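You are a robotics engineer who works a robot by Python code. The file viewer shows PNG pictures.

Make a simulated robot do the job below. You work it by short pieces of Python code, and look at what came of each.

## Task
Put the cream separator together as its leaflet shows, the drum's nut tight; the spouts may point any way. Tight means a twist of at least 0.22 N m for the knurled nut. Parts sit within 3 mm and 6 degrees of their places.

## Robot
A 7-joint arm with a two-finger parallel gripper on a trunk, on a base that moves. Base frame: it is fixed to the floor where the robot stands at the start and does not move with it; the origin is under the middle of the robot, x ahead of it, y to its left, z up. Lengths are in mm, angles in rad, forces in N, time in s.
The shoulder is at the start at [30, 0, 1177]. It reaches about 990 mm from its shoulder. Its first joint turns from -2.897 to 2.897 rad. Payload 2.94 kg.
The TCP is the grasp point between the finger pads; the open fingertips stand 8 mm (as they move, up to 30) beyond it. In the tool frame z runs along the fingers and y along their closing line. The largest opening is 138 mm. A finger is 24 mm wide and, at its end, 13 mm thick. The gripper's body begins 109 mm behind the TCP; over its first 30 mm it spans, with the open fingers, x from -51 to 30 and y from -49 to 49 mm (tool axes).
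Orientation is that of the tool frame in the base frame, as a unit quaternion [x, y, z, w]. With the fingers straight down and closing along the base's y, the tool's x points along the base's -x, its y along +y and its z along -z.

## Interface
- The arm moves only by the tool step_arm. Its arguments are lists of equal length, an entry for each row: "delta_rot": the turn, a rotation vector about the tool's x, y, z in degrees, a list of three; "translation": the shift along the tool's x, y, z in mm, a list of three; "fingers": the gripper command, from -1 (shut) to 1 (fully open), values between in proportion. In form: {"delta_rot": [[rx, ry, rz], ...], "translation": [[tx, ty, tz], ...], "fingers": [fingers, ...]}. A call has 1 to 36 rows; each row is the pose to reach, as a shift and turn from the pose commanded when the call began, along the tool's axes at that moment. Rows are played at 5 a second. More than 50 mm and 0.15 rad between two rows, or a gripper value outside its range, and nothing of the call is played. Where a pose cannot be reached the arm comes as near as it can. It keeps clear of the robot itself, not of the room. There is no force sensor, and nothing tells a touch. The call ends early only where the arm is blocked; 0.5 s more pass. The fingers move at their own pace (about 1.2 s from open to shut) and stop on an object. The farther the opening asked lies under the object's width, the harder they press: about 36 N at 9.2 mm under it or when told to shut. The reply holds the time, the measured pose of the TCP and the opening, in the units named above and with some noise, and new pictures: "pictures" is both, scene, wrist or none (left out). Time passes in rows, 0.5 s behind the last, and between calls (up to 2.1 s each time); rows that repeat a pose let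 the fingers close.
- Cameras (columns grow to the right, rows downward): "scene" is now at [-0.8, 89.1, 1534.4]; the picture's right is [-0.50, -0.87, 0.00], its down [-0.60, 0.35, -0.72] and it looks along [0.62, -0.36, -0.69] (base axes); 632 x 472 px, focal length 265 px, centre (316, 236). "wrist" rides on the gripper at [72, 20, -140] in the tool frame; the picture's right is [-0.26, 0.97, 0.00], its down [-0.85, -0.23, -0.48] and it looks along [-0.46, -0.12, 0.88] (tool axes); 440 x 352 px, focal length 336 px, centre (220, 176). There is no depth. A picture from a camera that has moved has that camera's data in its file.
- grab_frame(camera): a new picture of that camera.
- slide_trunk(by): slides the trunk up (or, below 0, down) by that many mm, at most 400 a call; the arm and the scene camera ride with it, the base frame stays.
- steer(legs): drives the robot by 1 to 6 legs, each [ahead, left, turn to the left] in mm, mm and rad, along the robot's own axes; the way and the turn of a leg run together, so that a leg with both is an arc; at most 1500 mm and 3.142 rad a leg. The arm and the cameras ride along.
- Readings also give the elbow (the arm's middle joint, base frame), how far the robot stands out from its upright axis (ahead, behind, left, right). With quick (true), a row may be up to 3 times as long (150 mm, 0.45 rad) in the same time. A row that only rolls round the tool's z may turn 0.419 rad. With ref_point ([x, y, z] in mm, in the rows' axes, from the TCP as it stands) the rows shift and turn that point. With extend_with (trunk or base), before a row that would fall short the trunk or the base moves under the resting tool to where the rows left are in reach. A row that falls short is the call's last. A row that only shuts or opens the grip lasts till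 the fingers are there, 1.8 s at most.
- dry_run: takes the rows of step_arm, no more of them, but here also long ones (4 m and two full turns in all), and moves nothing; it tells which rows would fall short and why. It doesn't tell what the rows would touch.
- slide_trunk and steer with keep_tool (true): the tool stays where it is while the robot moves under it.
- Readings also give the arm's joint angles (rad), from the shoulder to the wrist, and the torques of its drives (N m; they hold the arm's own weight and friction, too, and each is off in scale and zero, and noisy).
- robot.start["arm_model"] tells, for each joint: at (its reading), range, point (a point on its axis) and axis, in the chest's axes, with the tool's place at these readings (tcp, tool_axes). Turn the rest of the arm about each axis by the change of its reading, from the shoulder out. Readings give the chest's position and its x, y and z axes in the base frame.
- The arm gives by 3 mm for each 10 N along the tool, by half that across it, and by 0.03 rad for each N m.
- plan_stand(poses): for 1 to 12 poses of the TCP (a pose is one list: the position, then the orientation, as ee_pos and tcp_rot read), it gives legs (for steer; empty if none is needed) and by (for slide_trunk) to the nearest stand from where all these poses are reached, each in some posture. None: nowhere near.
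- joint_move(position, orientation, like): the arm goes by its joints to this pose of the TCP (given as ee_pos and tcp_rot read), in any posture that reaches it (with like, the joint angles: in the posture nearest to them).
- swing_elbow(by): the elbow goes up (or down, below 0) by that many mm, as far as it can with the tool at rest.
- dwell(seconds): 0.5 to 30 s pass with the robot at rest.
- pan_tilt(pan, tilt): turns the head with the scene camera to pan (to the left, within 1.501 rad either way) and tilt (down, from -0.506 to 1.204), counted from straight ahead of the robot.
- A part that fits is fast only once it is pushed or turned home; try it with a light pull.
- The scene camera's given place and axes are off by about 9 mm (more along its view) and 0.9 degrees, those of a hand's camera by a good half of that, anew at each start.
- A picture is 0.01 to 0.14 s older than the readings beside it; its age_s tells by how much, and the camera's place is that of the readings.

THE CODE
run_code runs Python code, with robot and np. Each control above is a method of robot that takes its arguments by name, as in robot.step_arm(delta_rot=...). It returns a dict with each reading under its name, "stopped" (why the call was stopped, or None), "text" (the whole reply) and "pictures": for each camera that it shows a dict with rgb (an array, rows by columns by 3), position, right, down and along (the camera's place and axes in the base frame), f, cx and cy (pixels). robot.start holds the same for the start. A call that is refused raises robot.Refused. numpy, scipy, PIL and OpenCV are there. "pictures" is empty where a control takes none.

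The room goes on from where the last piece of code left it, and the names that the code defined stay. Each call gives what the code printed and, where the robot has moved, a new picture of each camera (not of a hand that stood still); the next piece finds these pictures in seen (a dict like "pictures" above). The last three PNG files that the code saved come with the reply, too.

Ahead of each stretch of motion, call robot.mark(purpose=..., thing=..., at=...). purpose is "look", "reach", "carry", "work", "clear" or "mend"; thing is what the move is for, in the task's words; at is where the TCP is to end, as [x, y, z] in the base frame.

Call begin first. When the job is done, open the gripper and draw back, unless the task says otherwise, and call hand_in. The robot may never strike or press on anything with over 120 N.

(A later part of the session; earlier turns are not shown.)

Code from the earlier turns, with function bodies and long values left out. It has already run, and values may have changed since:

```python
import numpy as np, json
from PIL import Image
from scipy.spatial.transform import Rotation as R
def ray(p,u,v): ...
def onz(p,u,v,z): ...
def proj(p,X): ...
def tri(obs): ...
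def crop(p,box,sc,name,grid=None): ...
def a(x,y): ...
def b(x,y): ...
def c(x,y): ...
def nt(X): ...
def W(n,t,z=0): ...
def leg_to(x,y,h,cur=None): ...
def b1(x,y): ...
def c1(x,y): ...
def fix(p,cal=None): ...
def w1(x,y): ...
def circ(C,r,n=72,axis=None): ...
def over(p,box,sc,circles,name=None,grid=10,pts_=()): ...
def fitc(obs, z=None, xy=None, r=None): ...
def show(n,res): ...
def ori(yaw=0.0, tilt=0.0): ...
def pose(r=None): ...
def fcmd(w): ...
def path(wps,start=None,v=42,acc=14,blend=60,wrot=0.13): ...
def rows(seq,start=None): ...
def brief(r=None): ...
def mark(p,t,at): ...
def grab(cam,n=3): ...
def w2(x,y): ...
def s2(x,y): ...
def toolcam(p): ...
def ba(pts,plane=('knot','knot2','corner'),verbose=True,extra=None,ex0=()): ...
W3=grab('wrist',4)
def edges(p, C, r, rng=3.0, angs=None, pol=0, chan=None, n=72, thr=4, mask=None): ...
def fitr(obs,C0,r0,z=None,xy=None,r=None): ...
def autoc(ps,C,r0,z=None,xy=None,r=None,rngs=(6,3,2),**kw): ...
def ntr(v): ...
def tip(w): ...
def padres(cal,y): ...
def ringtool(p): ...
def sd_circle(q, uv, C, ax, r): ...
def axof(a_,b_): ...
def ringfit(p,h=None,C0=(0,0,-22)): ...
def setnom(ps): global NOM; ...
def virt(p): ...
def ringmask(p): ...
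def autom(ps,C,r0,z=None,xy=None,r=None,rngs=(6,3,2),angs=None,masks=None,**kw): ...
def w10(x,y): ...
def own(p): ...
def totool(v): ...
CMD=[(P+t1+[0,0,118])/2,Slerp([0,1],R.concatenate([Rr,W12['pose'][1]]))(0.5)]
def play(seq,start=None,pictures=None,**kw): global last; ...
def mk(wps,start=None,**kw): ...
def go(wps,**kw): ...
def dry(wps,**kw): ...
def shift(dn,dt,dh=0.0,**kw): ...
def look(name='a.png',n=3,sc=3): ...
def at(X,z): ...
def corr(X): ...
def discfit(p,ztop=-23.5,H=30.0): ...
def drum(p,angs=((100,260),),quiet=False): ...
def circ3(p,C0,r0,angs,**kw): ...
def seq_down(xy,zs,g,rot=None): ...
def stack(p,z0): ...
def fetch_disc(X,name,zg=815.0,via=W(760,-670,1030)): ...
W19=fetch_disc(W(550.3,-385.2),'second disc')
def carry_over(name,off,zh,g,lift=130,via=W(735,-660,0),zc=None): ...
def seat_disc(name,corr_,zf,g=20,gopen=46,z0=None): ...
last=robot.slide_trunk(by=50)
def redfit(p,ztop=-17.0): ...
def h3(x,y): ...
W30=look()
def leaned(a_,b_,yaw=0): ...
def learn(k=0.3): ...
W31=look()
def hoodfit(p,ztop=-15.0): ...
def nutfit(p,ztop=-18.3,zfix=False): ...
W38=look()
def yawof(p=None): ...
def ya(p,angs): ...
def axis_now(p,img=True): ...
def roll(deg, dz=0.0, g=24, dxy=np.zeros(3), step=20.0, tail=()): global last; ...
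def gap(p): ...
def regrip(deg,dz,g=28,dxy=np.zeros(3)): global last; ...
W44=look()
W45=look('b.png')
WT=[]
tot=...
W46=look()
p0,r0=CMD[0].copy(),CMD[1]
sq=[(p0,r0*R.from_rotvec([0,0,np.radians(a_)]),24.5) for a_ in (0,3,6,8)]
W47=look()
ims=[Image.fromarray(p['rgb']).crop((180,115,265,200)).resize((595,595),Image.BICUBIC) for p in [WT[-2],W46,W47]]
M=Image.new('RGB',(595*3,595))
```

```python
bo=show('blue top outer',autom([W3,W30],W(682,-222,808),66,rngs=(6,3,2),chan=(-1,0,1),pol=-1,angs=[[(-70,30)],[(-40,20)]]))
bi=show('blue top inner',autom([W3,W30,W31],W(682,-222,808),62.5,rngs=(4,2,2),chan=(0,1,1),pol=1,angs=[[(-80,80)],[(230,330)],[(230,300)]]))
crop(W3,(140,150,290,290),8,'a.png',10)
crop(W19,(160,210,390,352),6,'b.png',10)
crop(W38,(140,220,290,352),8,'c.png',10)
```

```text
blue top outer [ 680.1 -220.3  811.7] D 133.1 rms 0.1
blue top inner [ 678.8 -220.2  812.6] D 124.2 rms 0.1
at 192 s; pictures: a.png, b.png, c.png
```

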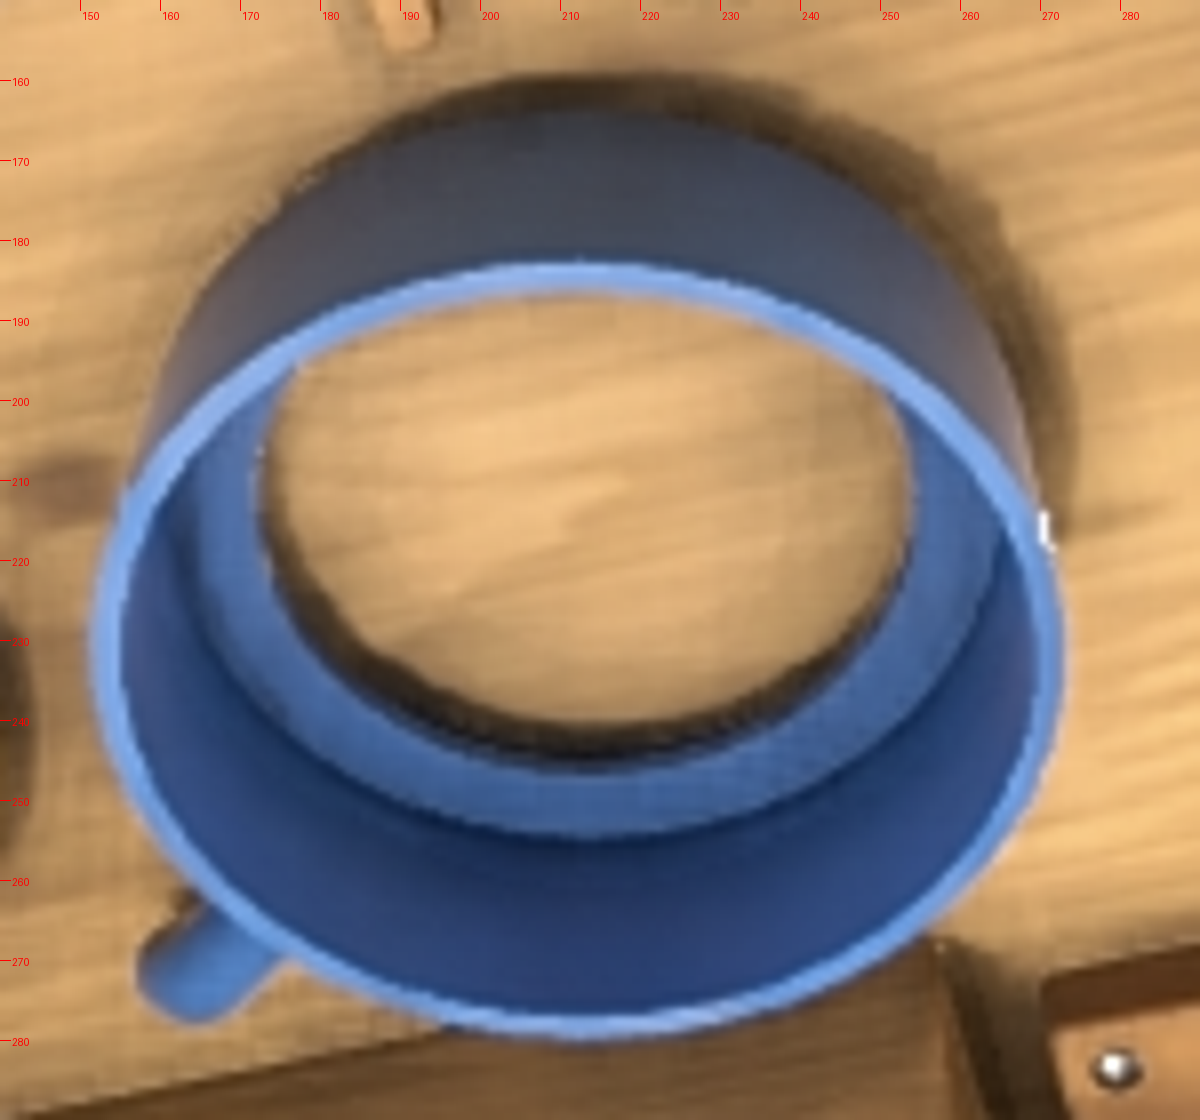

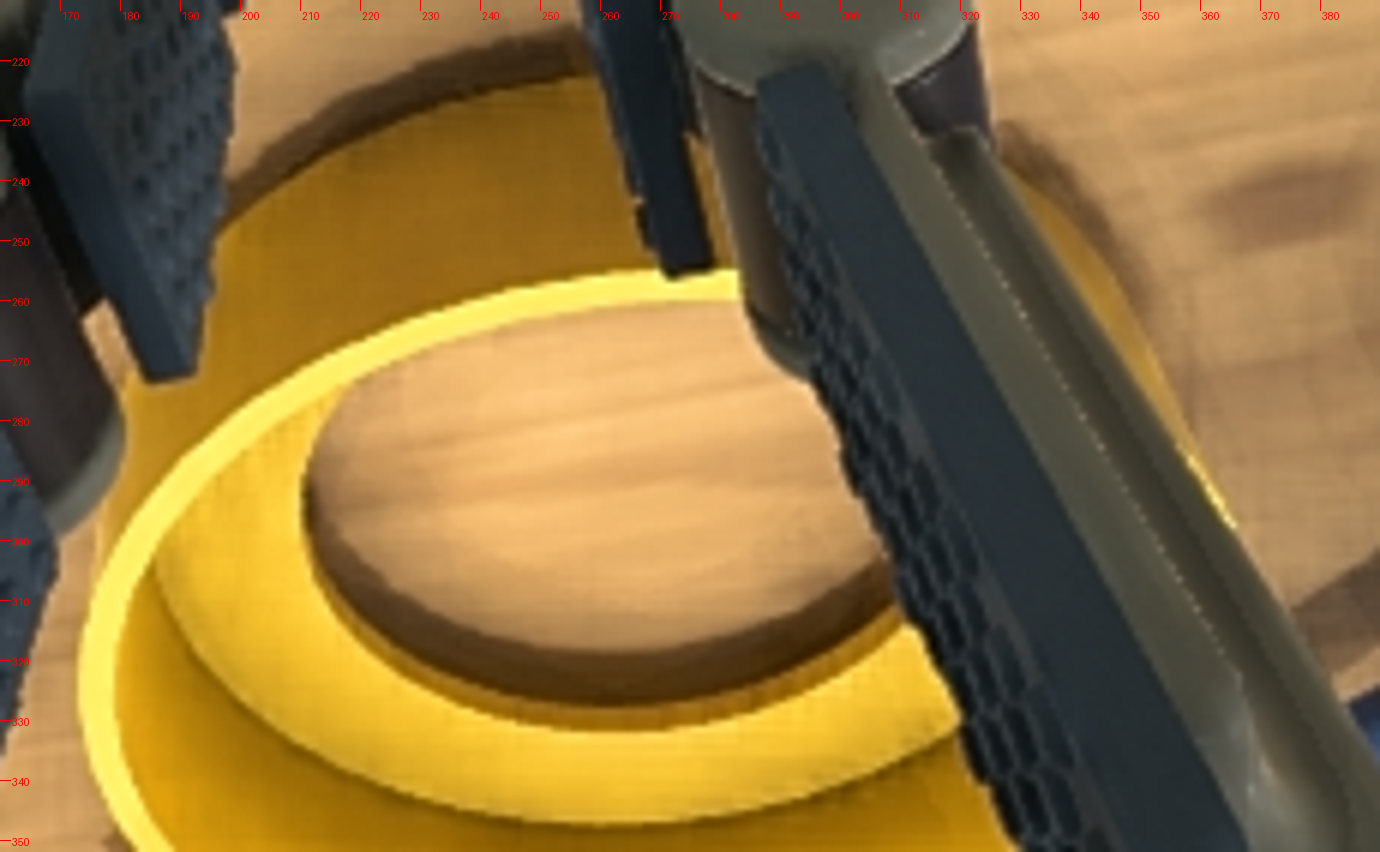

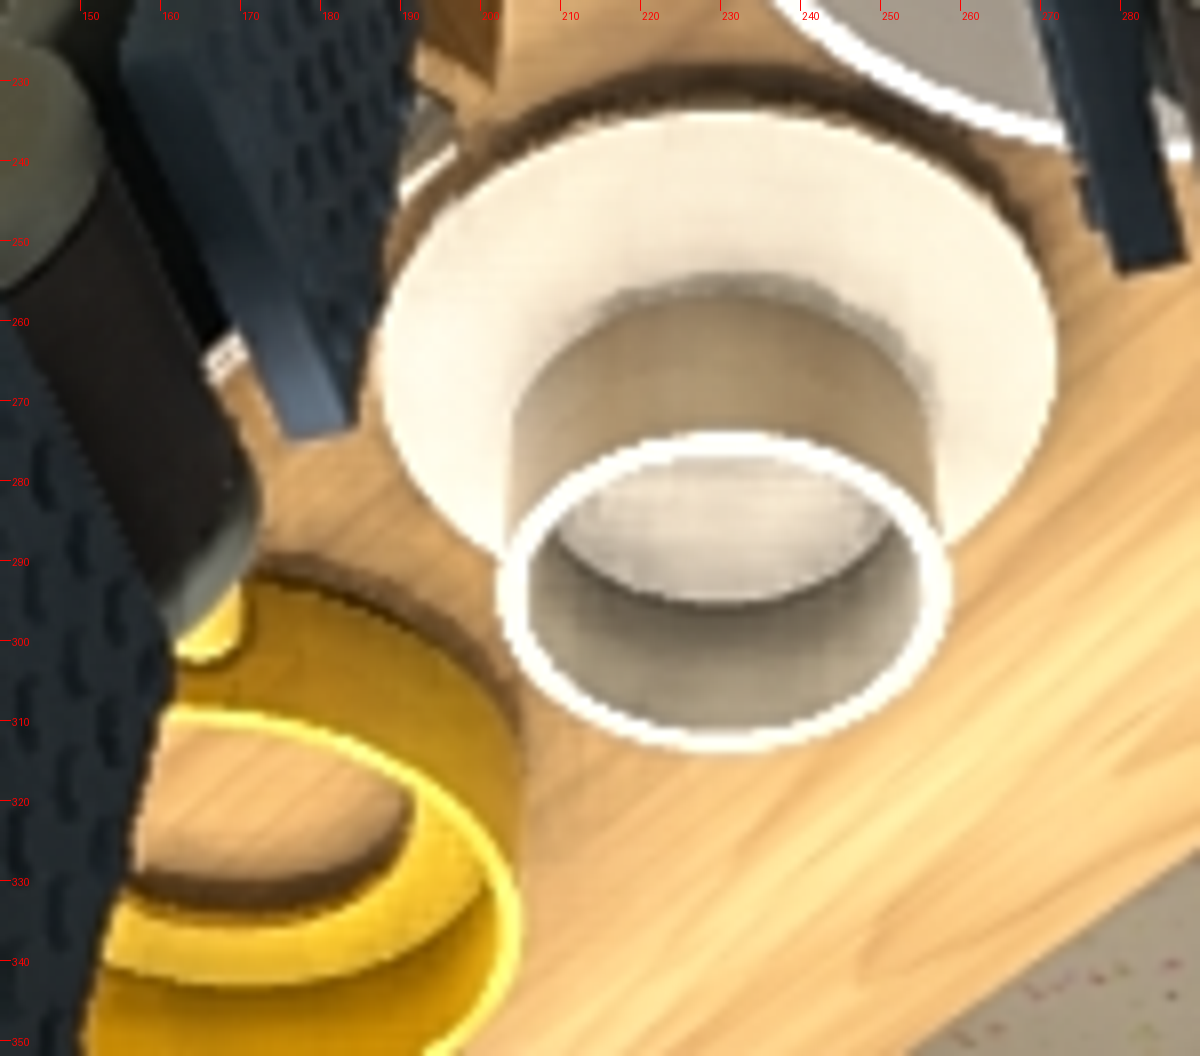

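```python
BL=W(680,-220.3,812)
p0,r0=CMD[0].copy(),CMD[1]
mark('clear','knurled nut',at(p0,1040))
play([(p0,r0,36),(p0+[0,0,2],r0,48),(p0+[0,0,14],r0,56)])
W48=look('b.png')
CMD[0]=CMD[0]+W(1.3,0.0,-0.8)
mark('reach','blue spout',at(BL,797))
wB=[(at(p0,1050)+W(-15,6),ori(-75),75),(W(735,-610,1040),ori(-35),110),(W(680,-300,950),ori(0),138),(at(BL,900),ori(0),138),(at(BL,850),ori(0),138)]
go(wB,v=45,acc=12,blend=50,wrot=0.14)
W49=look()
```

```text
t 193.6 tcp [ 875.9 -769.9 1018.4] yaw -87.80 lean n 0.19 t -0.13 grip 56.2 stopped None
   q [0.101, 1.07, -0.264, 0.843, 0.243, 1.25, 1.222] tau [0.73, -19.34, -2.17, -7.64, 0.29, 0.21, 0.04] chest [ 188.5 -628.5 1224.9] hd -0.358
   meas-cmd [ 0.5 -0.7 -2. ]
t 197.9 tcp [ 678.4 -221.   849.7] yaw 0.06 lean n -0.36 t 0.05 grip 136.0 stopped None
   q [-0.689, 1.147, 0.066, 1.204, -0.08, 0.798, 0.768] tau [-0.26, -18.68, -0.66, -5.94, 0.27, 0.05, 0.0] chest [ 188.4 -628.5 1224.9] hd -0.358
   meas-cmd [-1.6 -0.7 -0.3]
at 198 s; pictures: scene, wrist, b.png, a.png
```

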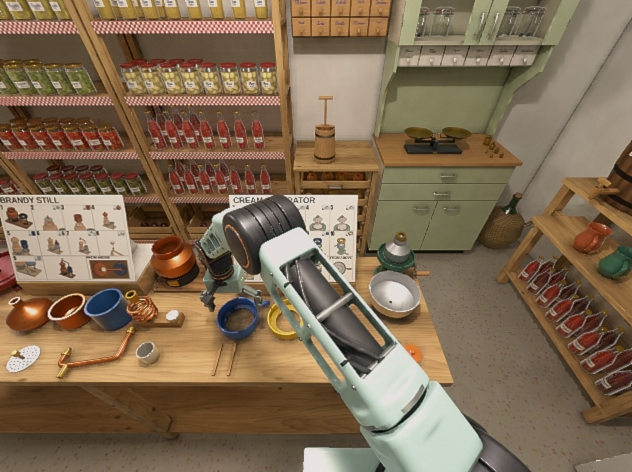

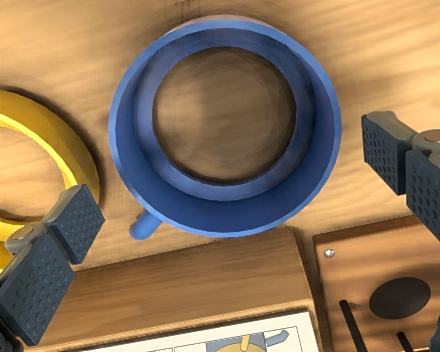

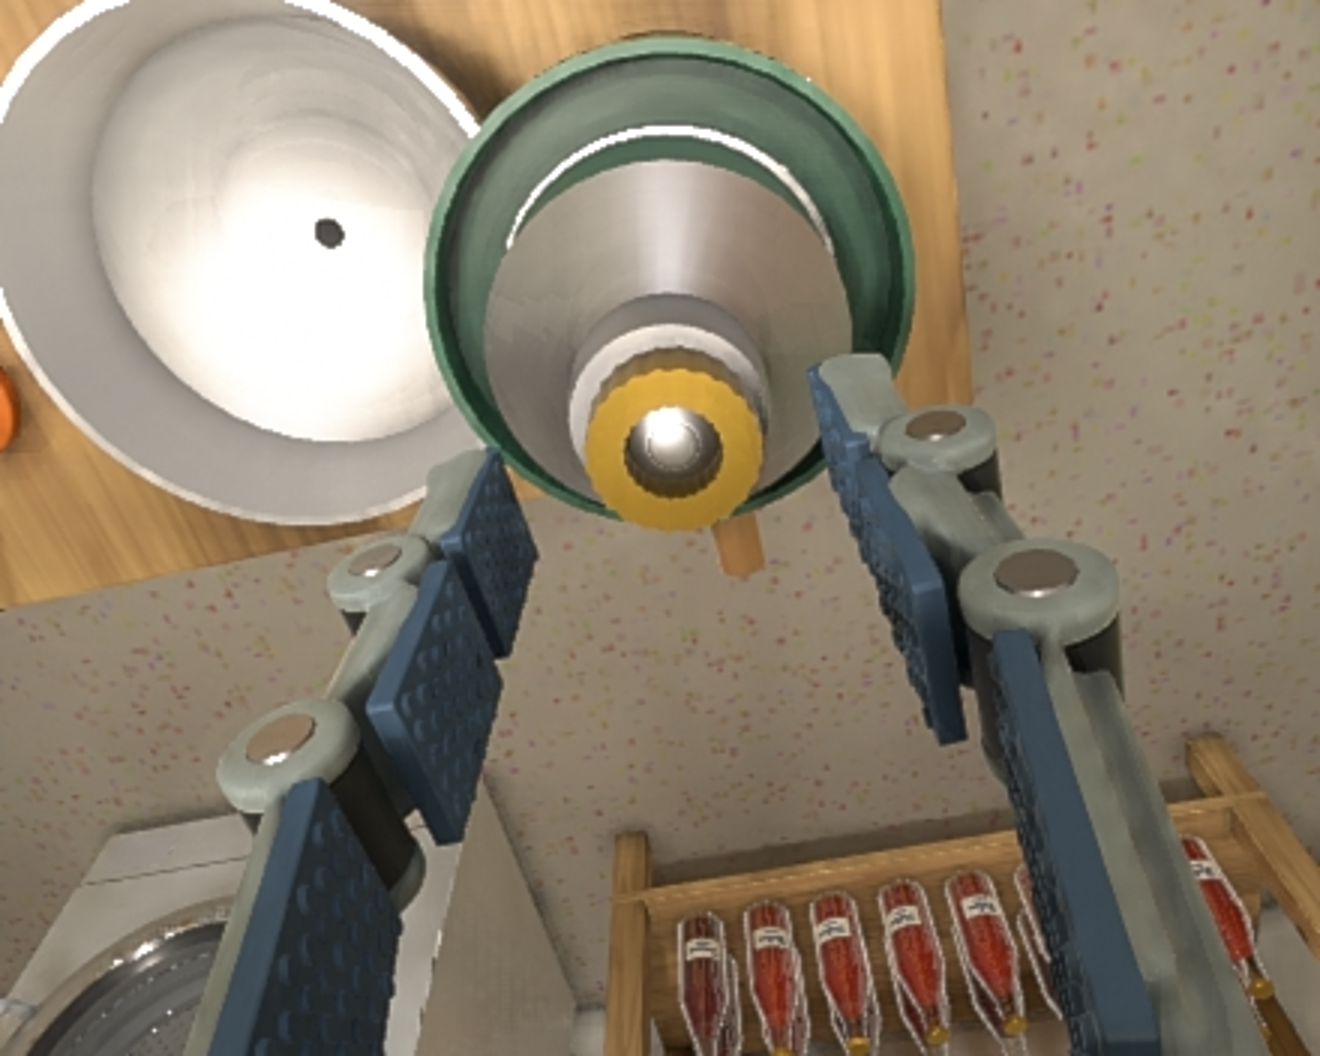

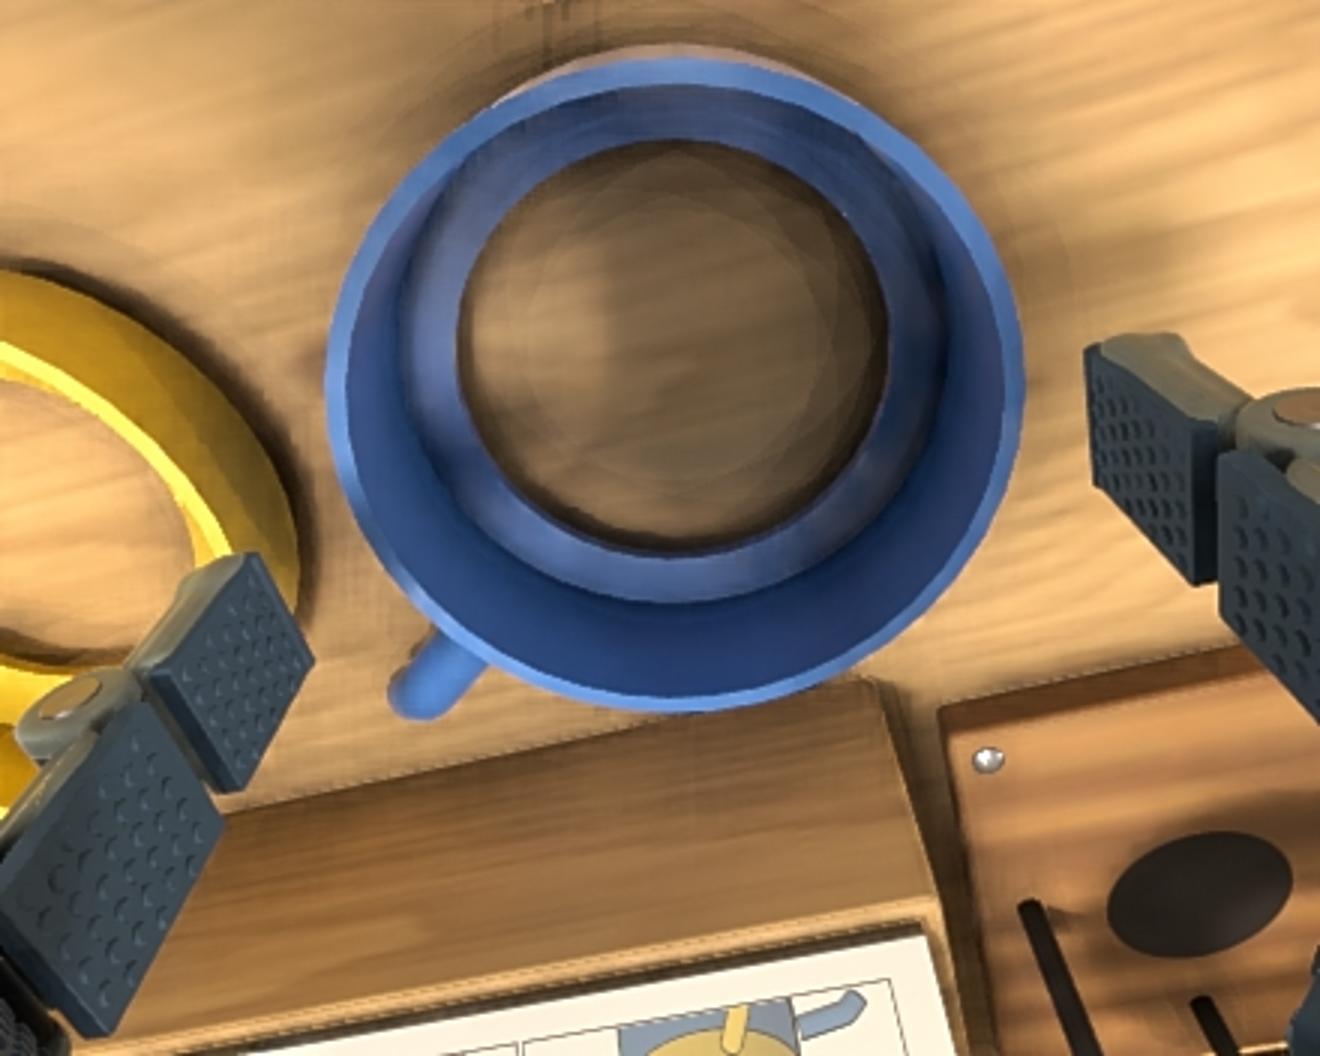

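```python
o=own(W49)
bo=show('blue outer 2 views',autom([W3,W49],BL,66,rngs=(5,3,2),chan=(-1,0,1),pol=-1,angs=[[(-25,75)],[(-25,130),(230,310)]]))
bi=show('blue inner 2 views',autom([W3,W49],BL,62.3,rngs=(4,2,2),chan=(0,1,1),pol=1,angs=[[(-90,90)],[(0,360)]]))
z=bi[0][2]
bo=show('own outer',circ3(o,bi[0],66,[(-25,130),(230,310)],z=z,rngs=(4,2,2),chan=(-1,0,1),pol=-1))
bi=show('own inner',circ3(o,bi[0],62.3,[(0,360)],z=z,rngs=(4,2,2),chan=(0,1,1),pol=1))
bh=show('hole',circ3(o,at(bi[0],770),49,[(0,360)],xy=bi[0][:2],rngs=(8,4,2),chan=(-1,0,1),pol=1))
def b3(x,y): return (140+x/8,150+y/8)
show('wall bottom',fitc([(W3,[b3(*q) for q in [(590,108),(400,150),(260,240),(190,325),(800,160),(930,255)]])],xy=bo[0][:2],r=bo[1]))
X,e=tri([(fix(W3),*b3(190,978)),(fix(W49),*b(418,690))]);print('spout end',nt(X),e)
print('tcp',nt(pose()[0]),'ring in virt',nt(bo[0]-pose()[0]))
over(o,(100,5,350,250),5,[(bo[0],bo[1]),(bi[0],bi[1]),(bh[0],bh[1])],'b.png');
```

```text
blue outer 2 views [ 677.8 -219.6  815.9] D 129.5 rms 0.16
blue inner 2 views [ 679.  -219.9  813. ] D 123.7 rms 0.18
own outer [ 678.5 -219.4  813. ] D 131.6 rms 0.2
own inner [ 678.5 -219.3  813. ] D 123.8 rms 0.15
hole [ 678.5 -219.3  773.4] D 97.2 rms 0.48
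wall bottom [ 678.5 -219.4  774. ] D 131.6 rms 0.59
spout end [ 740.9 -303.5  784.7] [array([ 0.1, -0.1]), array([-0.2,  0.1])]
tcp [ 678.4 -221.   849.7] ring in virt [  0.1   1.6 -36.7]
at 198 s; pictures: b.png
```

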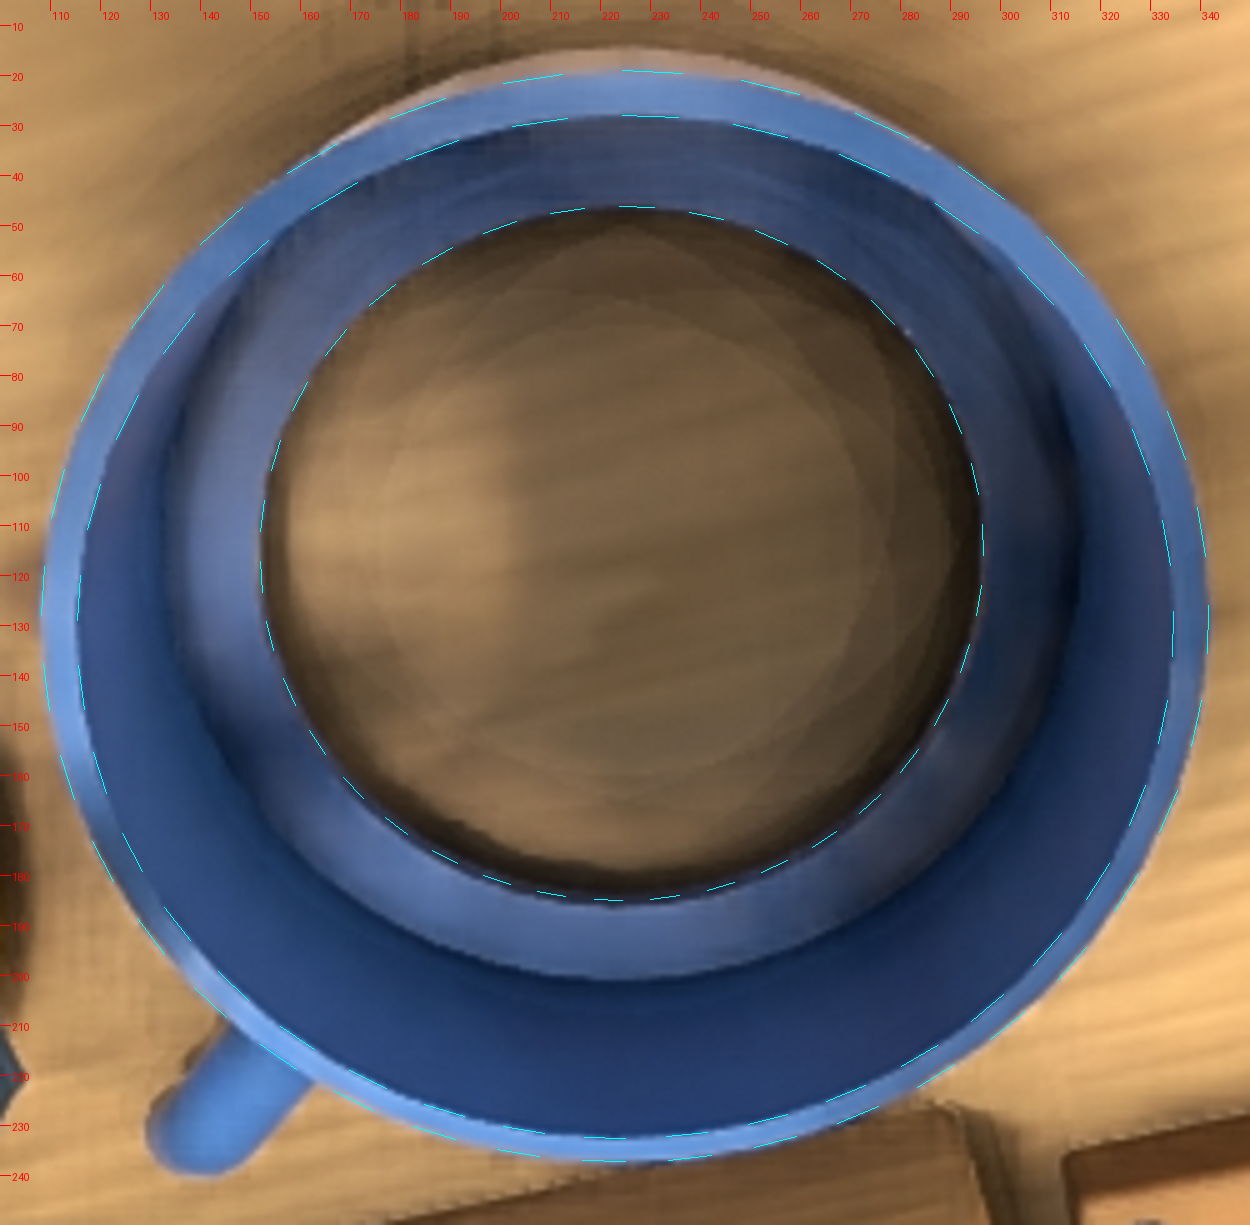

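```python
tg=CMD[0]+W(-0.5,2.0)
mark('reach','blue spout',at(tg,798))
play([(at(tg,846),ori(0),131),(at(tg,838),ori(0),131),(at(tg,831),ori(0),138),(at(tg,827),ori(0),138)])
W50=look()
def spoutfit(p,ztop,chan_out,pol_out,chan_in,pol_in,C0=None,aout=((-25,55),(125,235),(305,335))):
    v=virt(p);C0=np.array([0,0,ztop],float) if C0 is None else C0
    i_=show(' inner',circ3(v,C0,61.9,[(0,360)],r=61.9,rngs=(6,3,2),chan=chan_in,pol=pol_in))
    o_=show(' outer',circ3(v,i_[0],65.8,list(aout),z=i_[0][2],rngs=(3,2),chan=chan_out,pol=pol_out))
    over(v,(60,0,400,300),4,[(i_[0],i_[1]),(o_[0],o_[1])],'b.png');return i_,o_
sf=spoutfit(W50,-14,(-1,0,1),-1,(0,1,1),1)
```

```text
t 199.1 tcp [ 677.  -219.1  825.8] yaw 0.06 lean n -0.36 t 0.05 grip 138.0 stopped None
   q [-0.695, 1.199, 0.065, 1.169, -0.08, 0.78, 0.771] tau [-0.07, -19.13, -0.69, -5.87, 0.27, 0.0, -0.05] chest [ 188.4 -628.4 1224.9] hd -0.358
   meas-cmd [-2.5 -0.8 -1.2]
 inner [  0.7  -1.3 -13.4] D 123.8 rms 0.17
 outer [  0.8  -1.3 -13.4] D 131.7 rms 0.31
at 199 s; pictures: scene, wrist, a.png, b.png
```

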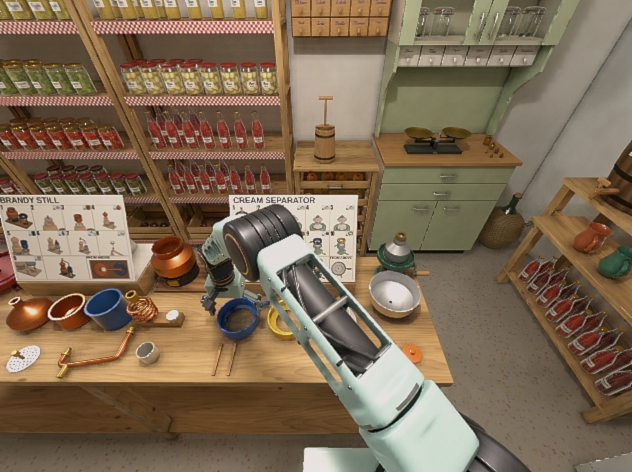

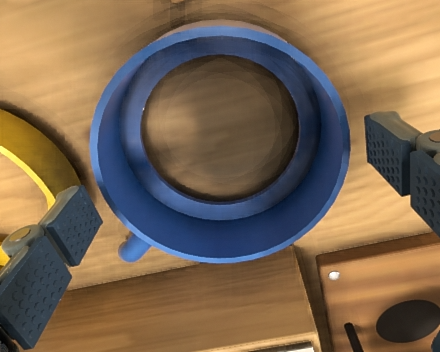

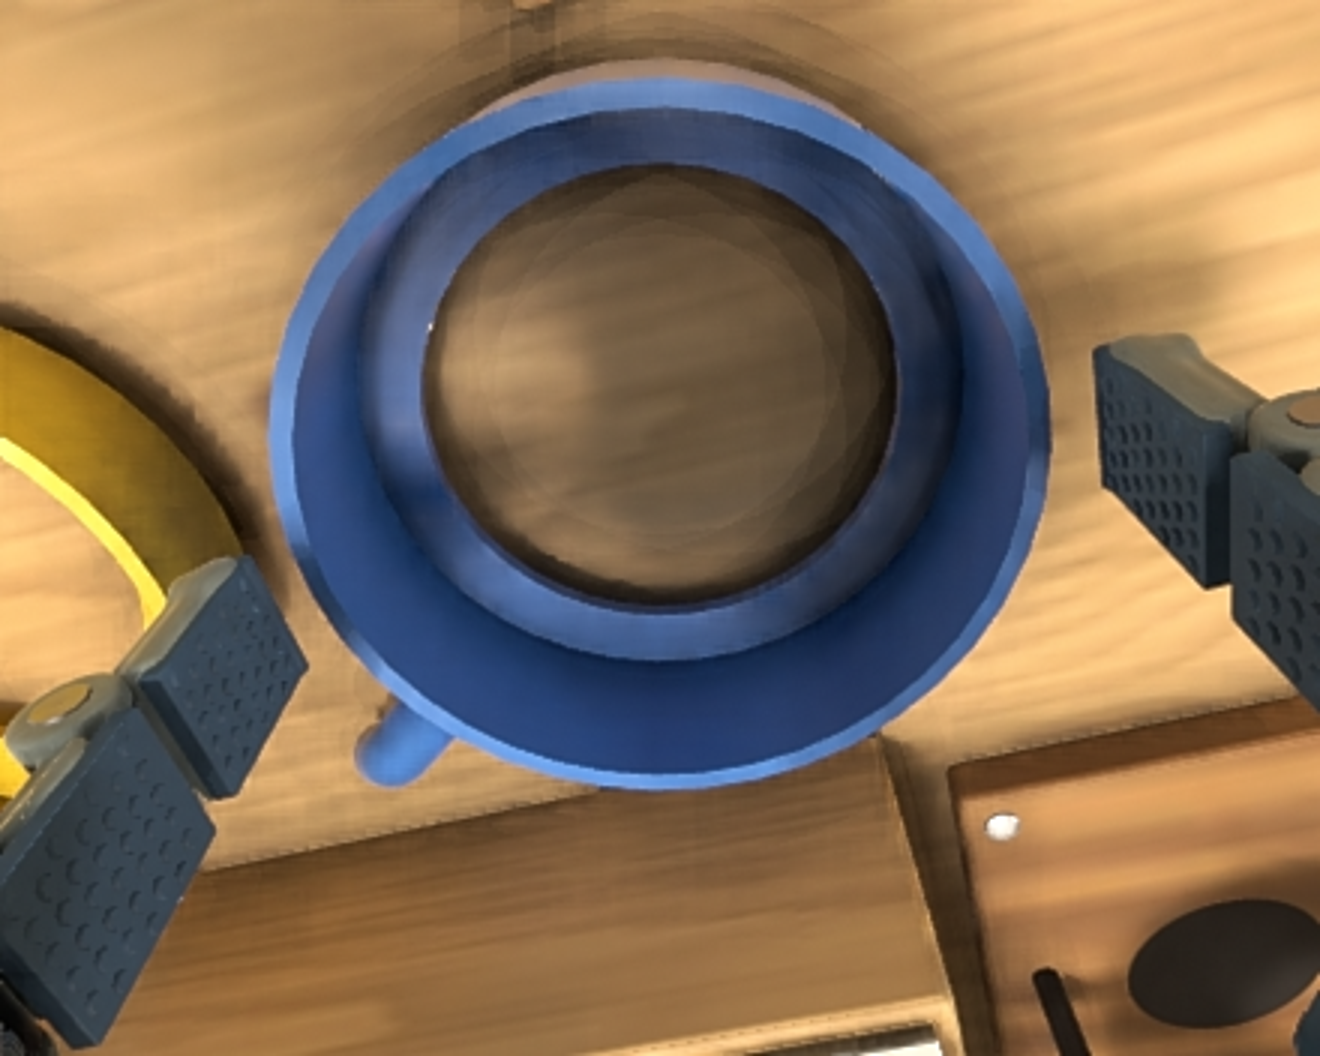

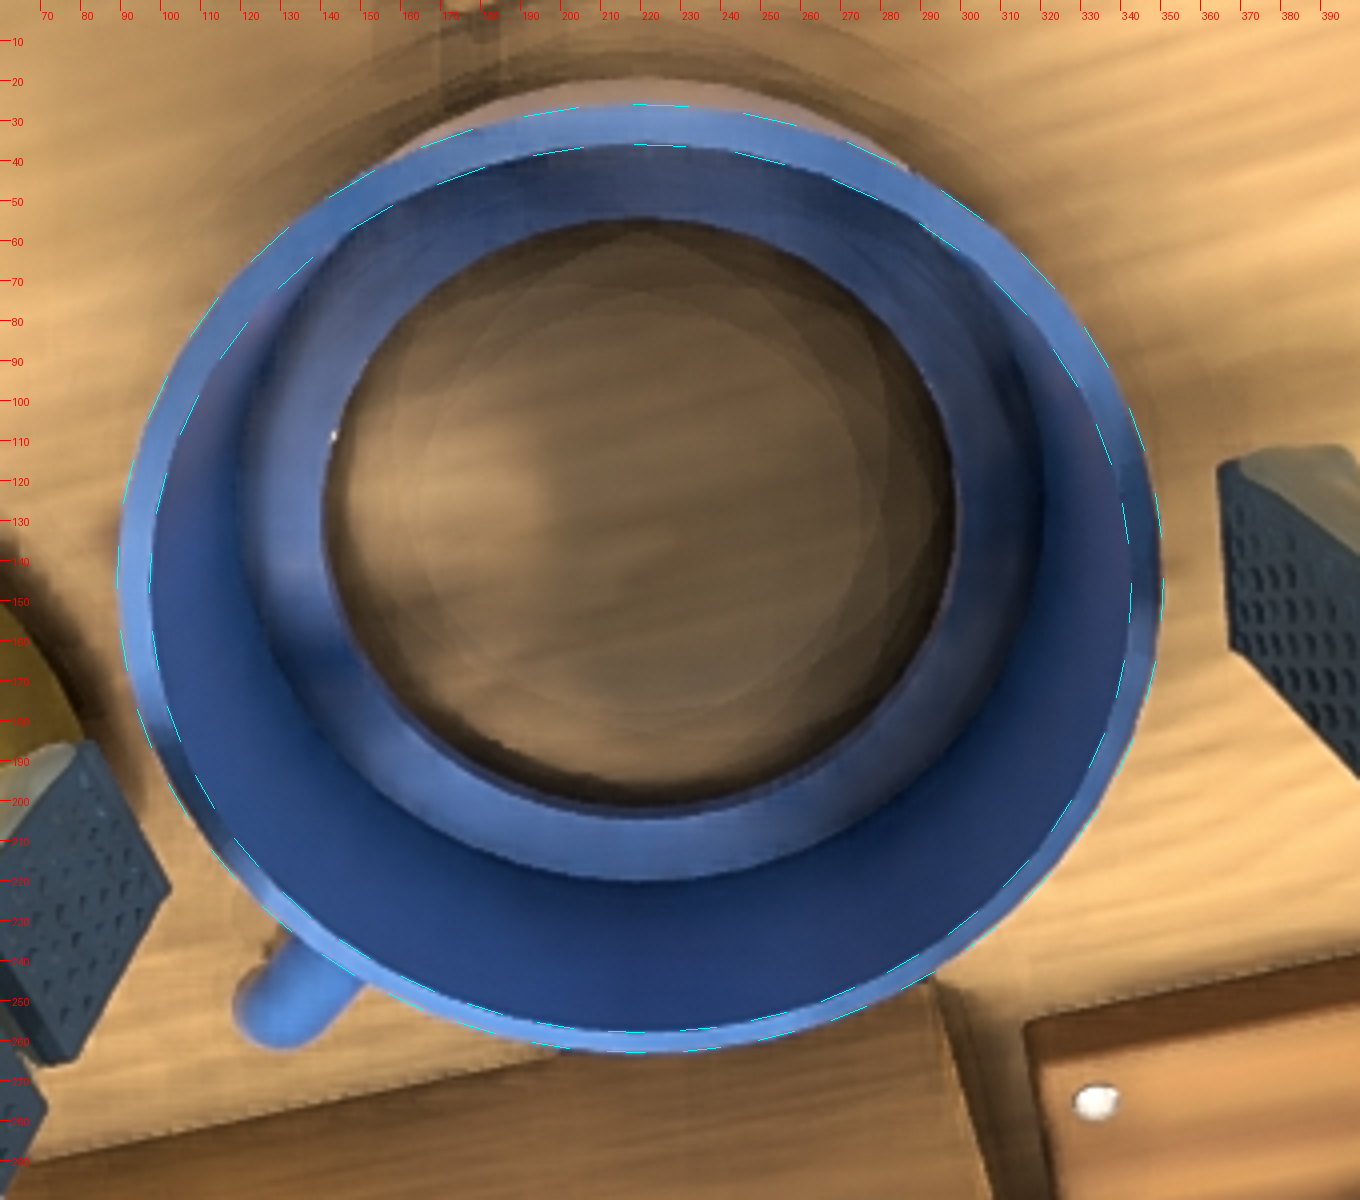

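```python
tg=CMD[0]+W(0,-0.6)
mark('reach','blue spout',at(tg,799))
play([(at(tg,z),ori(0),g) for z,g in ((822,138),(814,138),(806,138),(801,138),(799.5,138),(799.5,130),(799.5,123),(799.5,123))])
W51=look()
sf=spoutfit(W51,14,(-1,0,1),-1,(0,1,1),1,C0=np.array([0,0,14.]))
v=virt(W51);bh=show(' hole',circ3(v,sf[0][0]-[0,0,40],48.6,[(0,360)],r=48.6,rngs=(5,3,2),chan=(-1,0,1),pol=1))
```

```text
t 201.5 tcp [ 678.8 -218.   799.3] yaw 0.06 lean n -0.36 t 0.05 grip 130.9 stopped None
   q [-0.696, 1.258, 0.063, 1.131, -0.08, 0.759, 0.77] tau [-0.3, -18.63, -0.42, -5.95, 0.29, -0.01, 0.04] chest [ 188.3 -628.4 1224.9] hd -0.358
   meas-cmd [-0.7  0.9 -0.2]
 inner [ 0.1 -0.2 13.2] D 123.8 rms 0.19
 outer [ 0.2 -0.2 13.2] D 131.8 rms 0.31
 hole [  0.2  -0.2 -24.7] D 97.2 rms 0.2
at 202 s; pictures: scene, wrist, a.png, b.png
```

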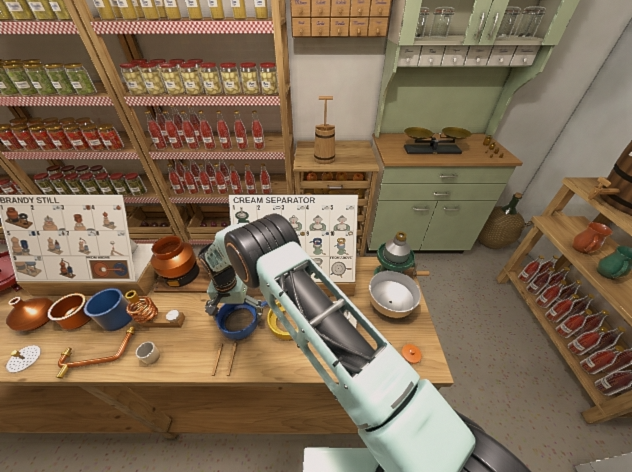

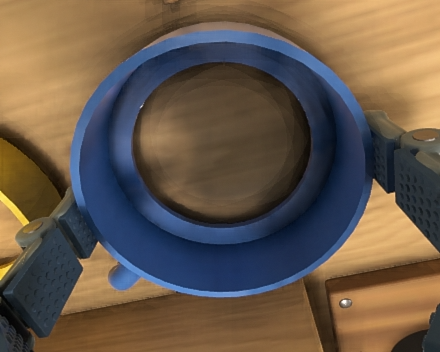

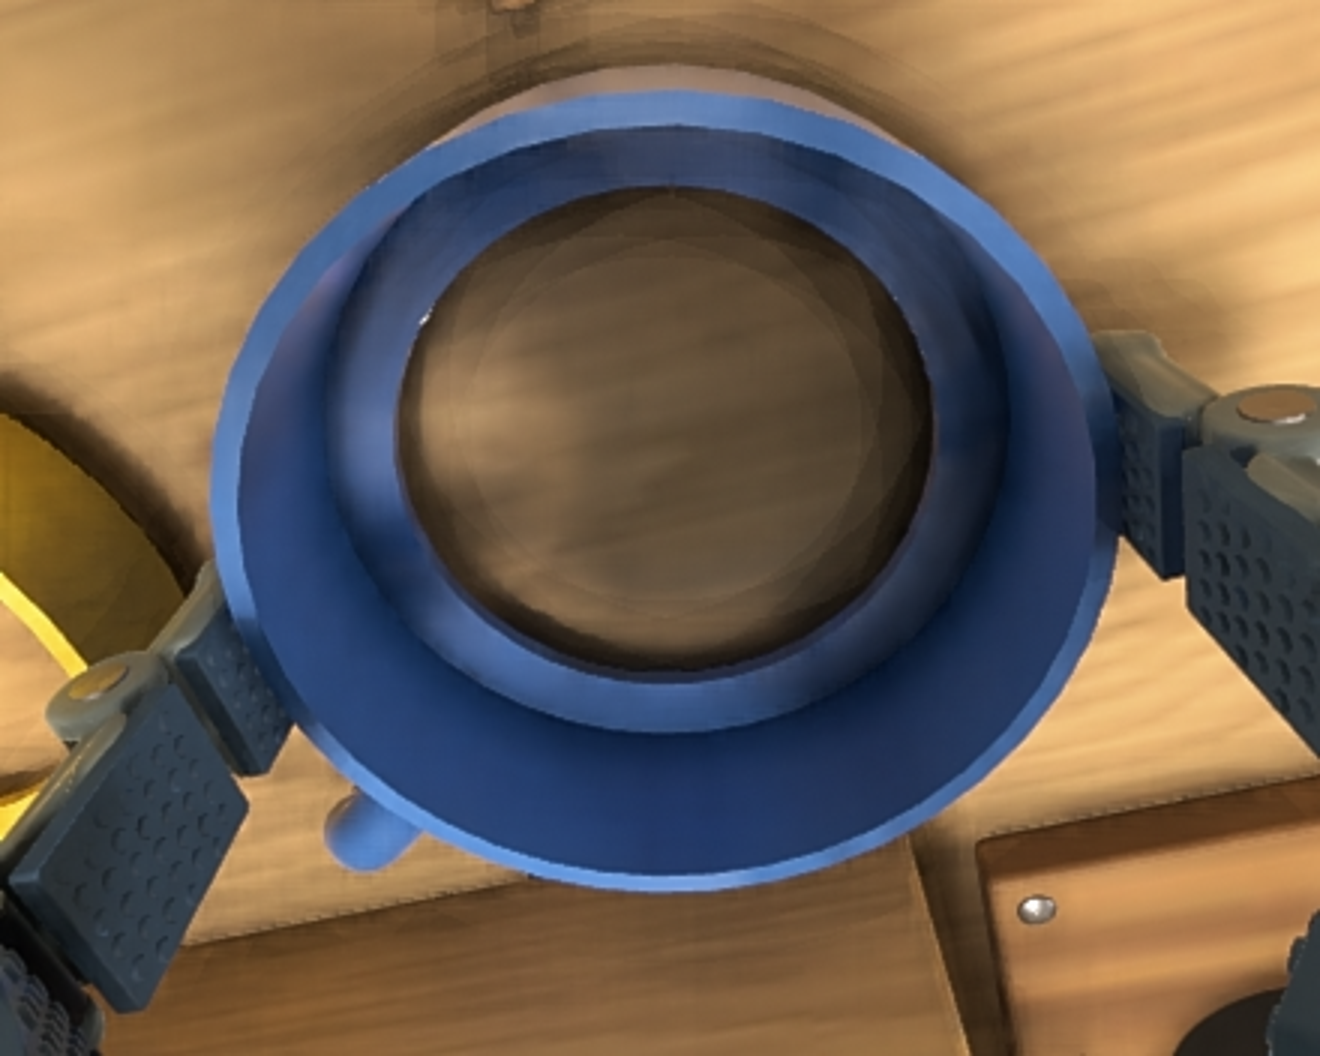

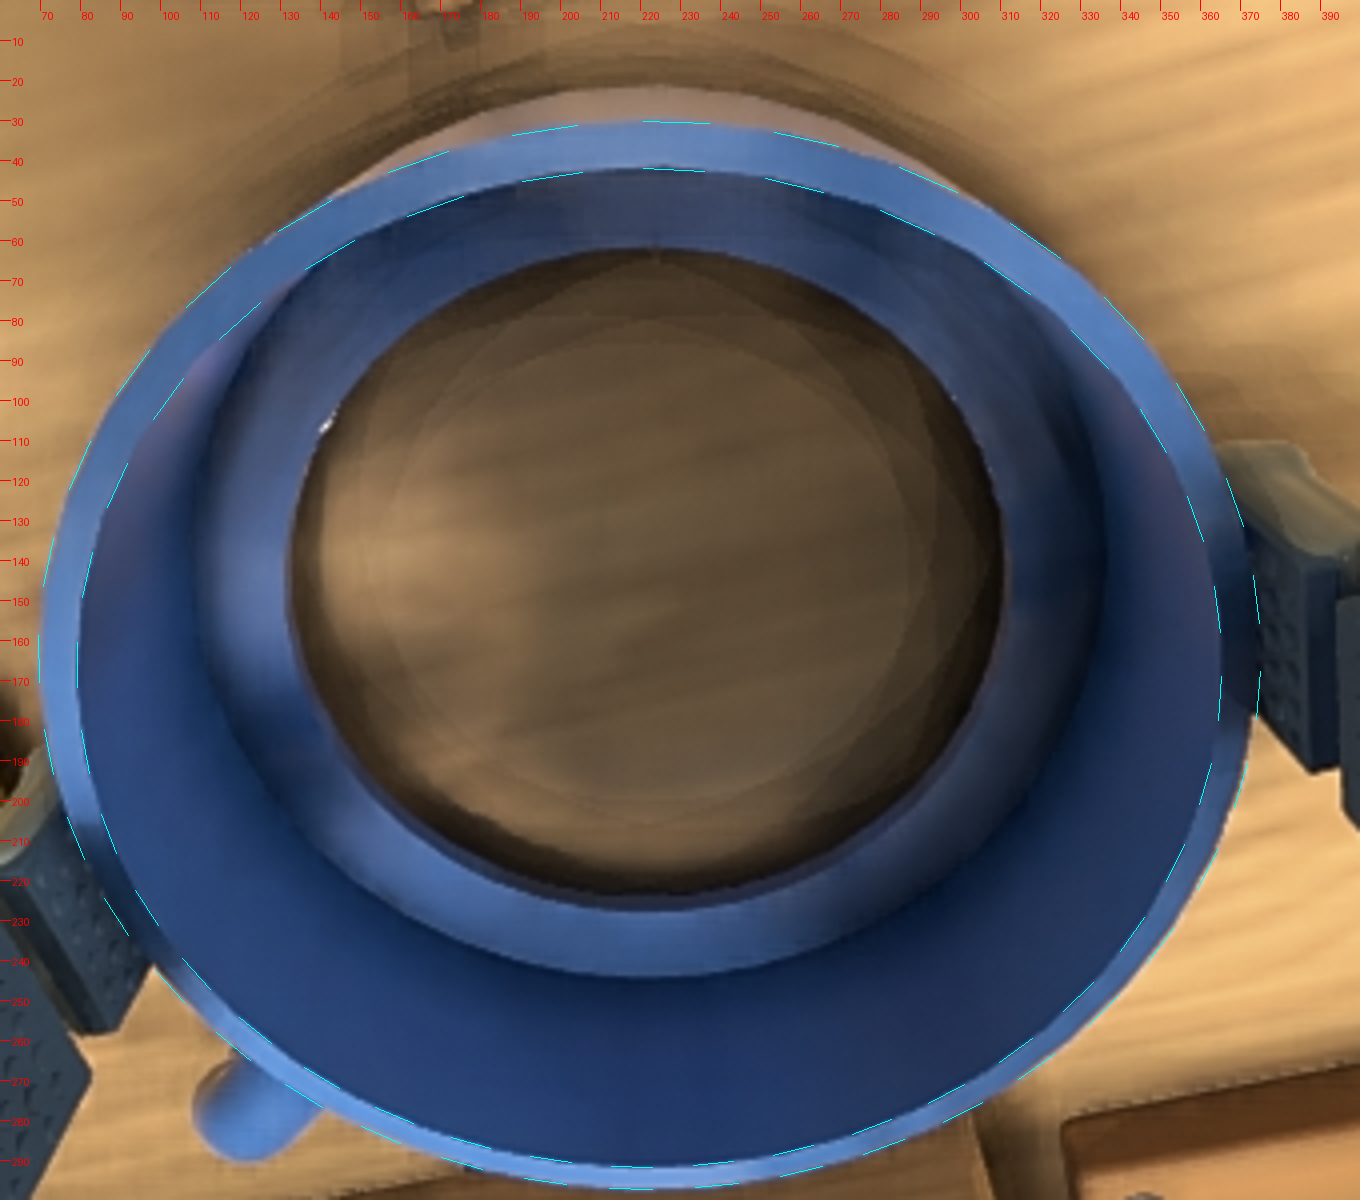

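```python
AX=W(878.8,-769.6,888.5)
learn(0.25)
G=CMD[0].copy();T=at(AX-sf[0][0],942)
mark('carry','blue spout',at(T,925))
sq=mk([(G+[0,0,6],ori(0),123)],v=4,acc=2)
sq+=path([(G+W(-5,0,130),ori(0),123),(W(690,-480,1030),ori(0)),(W(760,-730,1048),ori(0)),(at(T,1048),ori(0)),(at(T,975),ori(0))],start=sq[-1][:2],blend=70,v=44,acc=9)
sq=sq[:-1]+[(at(T,z),ori(0),123) for z in (973,961,951,945,942)]
print(len(sq),robot.dry_run(**rows(sq[:36],tuple(CMD)))['text'])
for p_,r_,g_ in sq[-16:]: print(nt(p_),end=' ')
```

```text
30 every row is in reach
[ 702.5 -522.8 1032.4] [ 713.6 -564.3 1036.1] [ 725.2 -605.8 1039.1] [ 736.8 -647.2 1042. ] [ 749.7 -688.3 1045. ] [ 774.1 -723.4 1047.1] [ 810.3 -746.4 1048. ] [ 851.2 -760.3 1047.6] [ 876.5 -768.7 1027.7] [ 878.7 -769.4 1001.5] [ 878.7 -769.4  983.8] [ 878.7 -769.4  973. ] [ 878.7 -769.4  961. ] [ 878.7 -769.4  951. ] [ 878.7 -769.4  945. ] [ 878.7 -769.4  942. ]
at 202 s; pictures: scene, wrist
```

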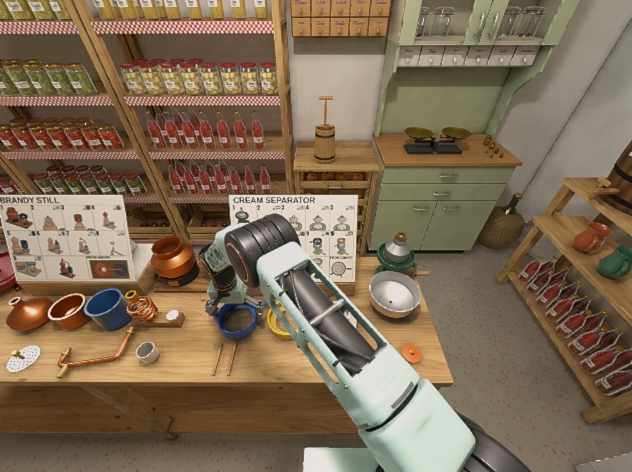

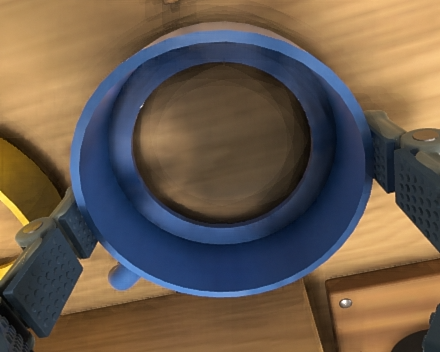

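```python
play(sq)
W52=look()
sf=spoutfit(W52,14,(-1,0,1),-1,(0,1,1),1,C0=np.array([0,0,13.2]))
def nutrel(p,ztop=984.6):
    v=virt(p);z=ztop-p['pose'][0][2]
    t_=show(' nut top',circ3(v,[0,0,z],17,[(-70,70)],r=17,z=z,rngs=(8,4,2),chan=(1,0,-1),pol=-1))
    h_=show(' nut hole',circ3(v,t_[0],9.25,[(0,360)],z=z,rngs=(4,2)))
    return t_,h_
nr=nutrel(W52)
v=virt(W52);bh=show(' hole',circ3(v,sf[0][0]-[0,0,38],48.6,[(60,300)],r=48.6,rngs=(3,2),chan=(-1,0,1),pol=1))
sh=show(' shoulder',circ3(v,at(nr[1][0],927.8-pose()[0][2]),43.6,[(110,250)],z=927.8-pose()[0][2],rngs=(4,2)))
over(v,(100,20,350,300),4.5,[(nr[0][0],17),(nr[1][0],9.25),(bh[0],bh[1]),(sh[0],sh[1])],'b.png');
```

```text
t 207.8 tcp [ 879.7 -770.3  939.8] yaw -0.05 lean n -0.13 t 0.09 grip 130.9 stopped None
   q [0.223, 1.175, 0.042, 0.843, -0.042, 1.127, -0.194] tau [0.61, -21.54, -0.55, -7.5, 0.28, 0.02, -0.08] chest [ 188.6 -628.4 1224.2] hd -0.358
   meas-cmd [ 1.  -0.8 -2.2]
 inner [ 0.1 -0.2 13.1] D 123.8 rms 0.18
 outer [ 0.2 -0.1 13.1] D 131.8 rms 0.22
 nut top [ 1.4 -0.8 44.8] D 34 rms 0.3
 nut hole [ 1.4 -0.8 44.8] D 18.9 rms 0.22
 hole [ -0.   -0.3 -23.9] D 97.2 rms 0.18
 shoulder [  0.4  -0.3 -12. ] D 87.6 rms 0.38
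at 208 s; pictures: scene, wrist, a.png, b.png
```

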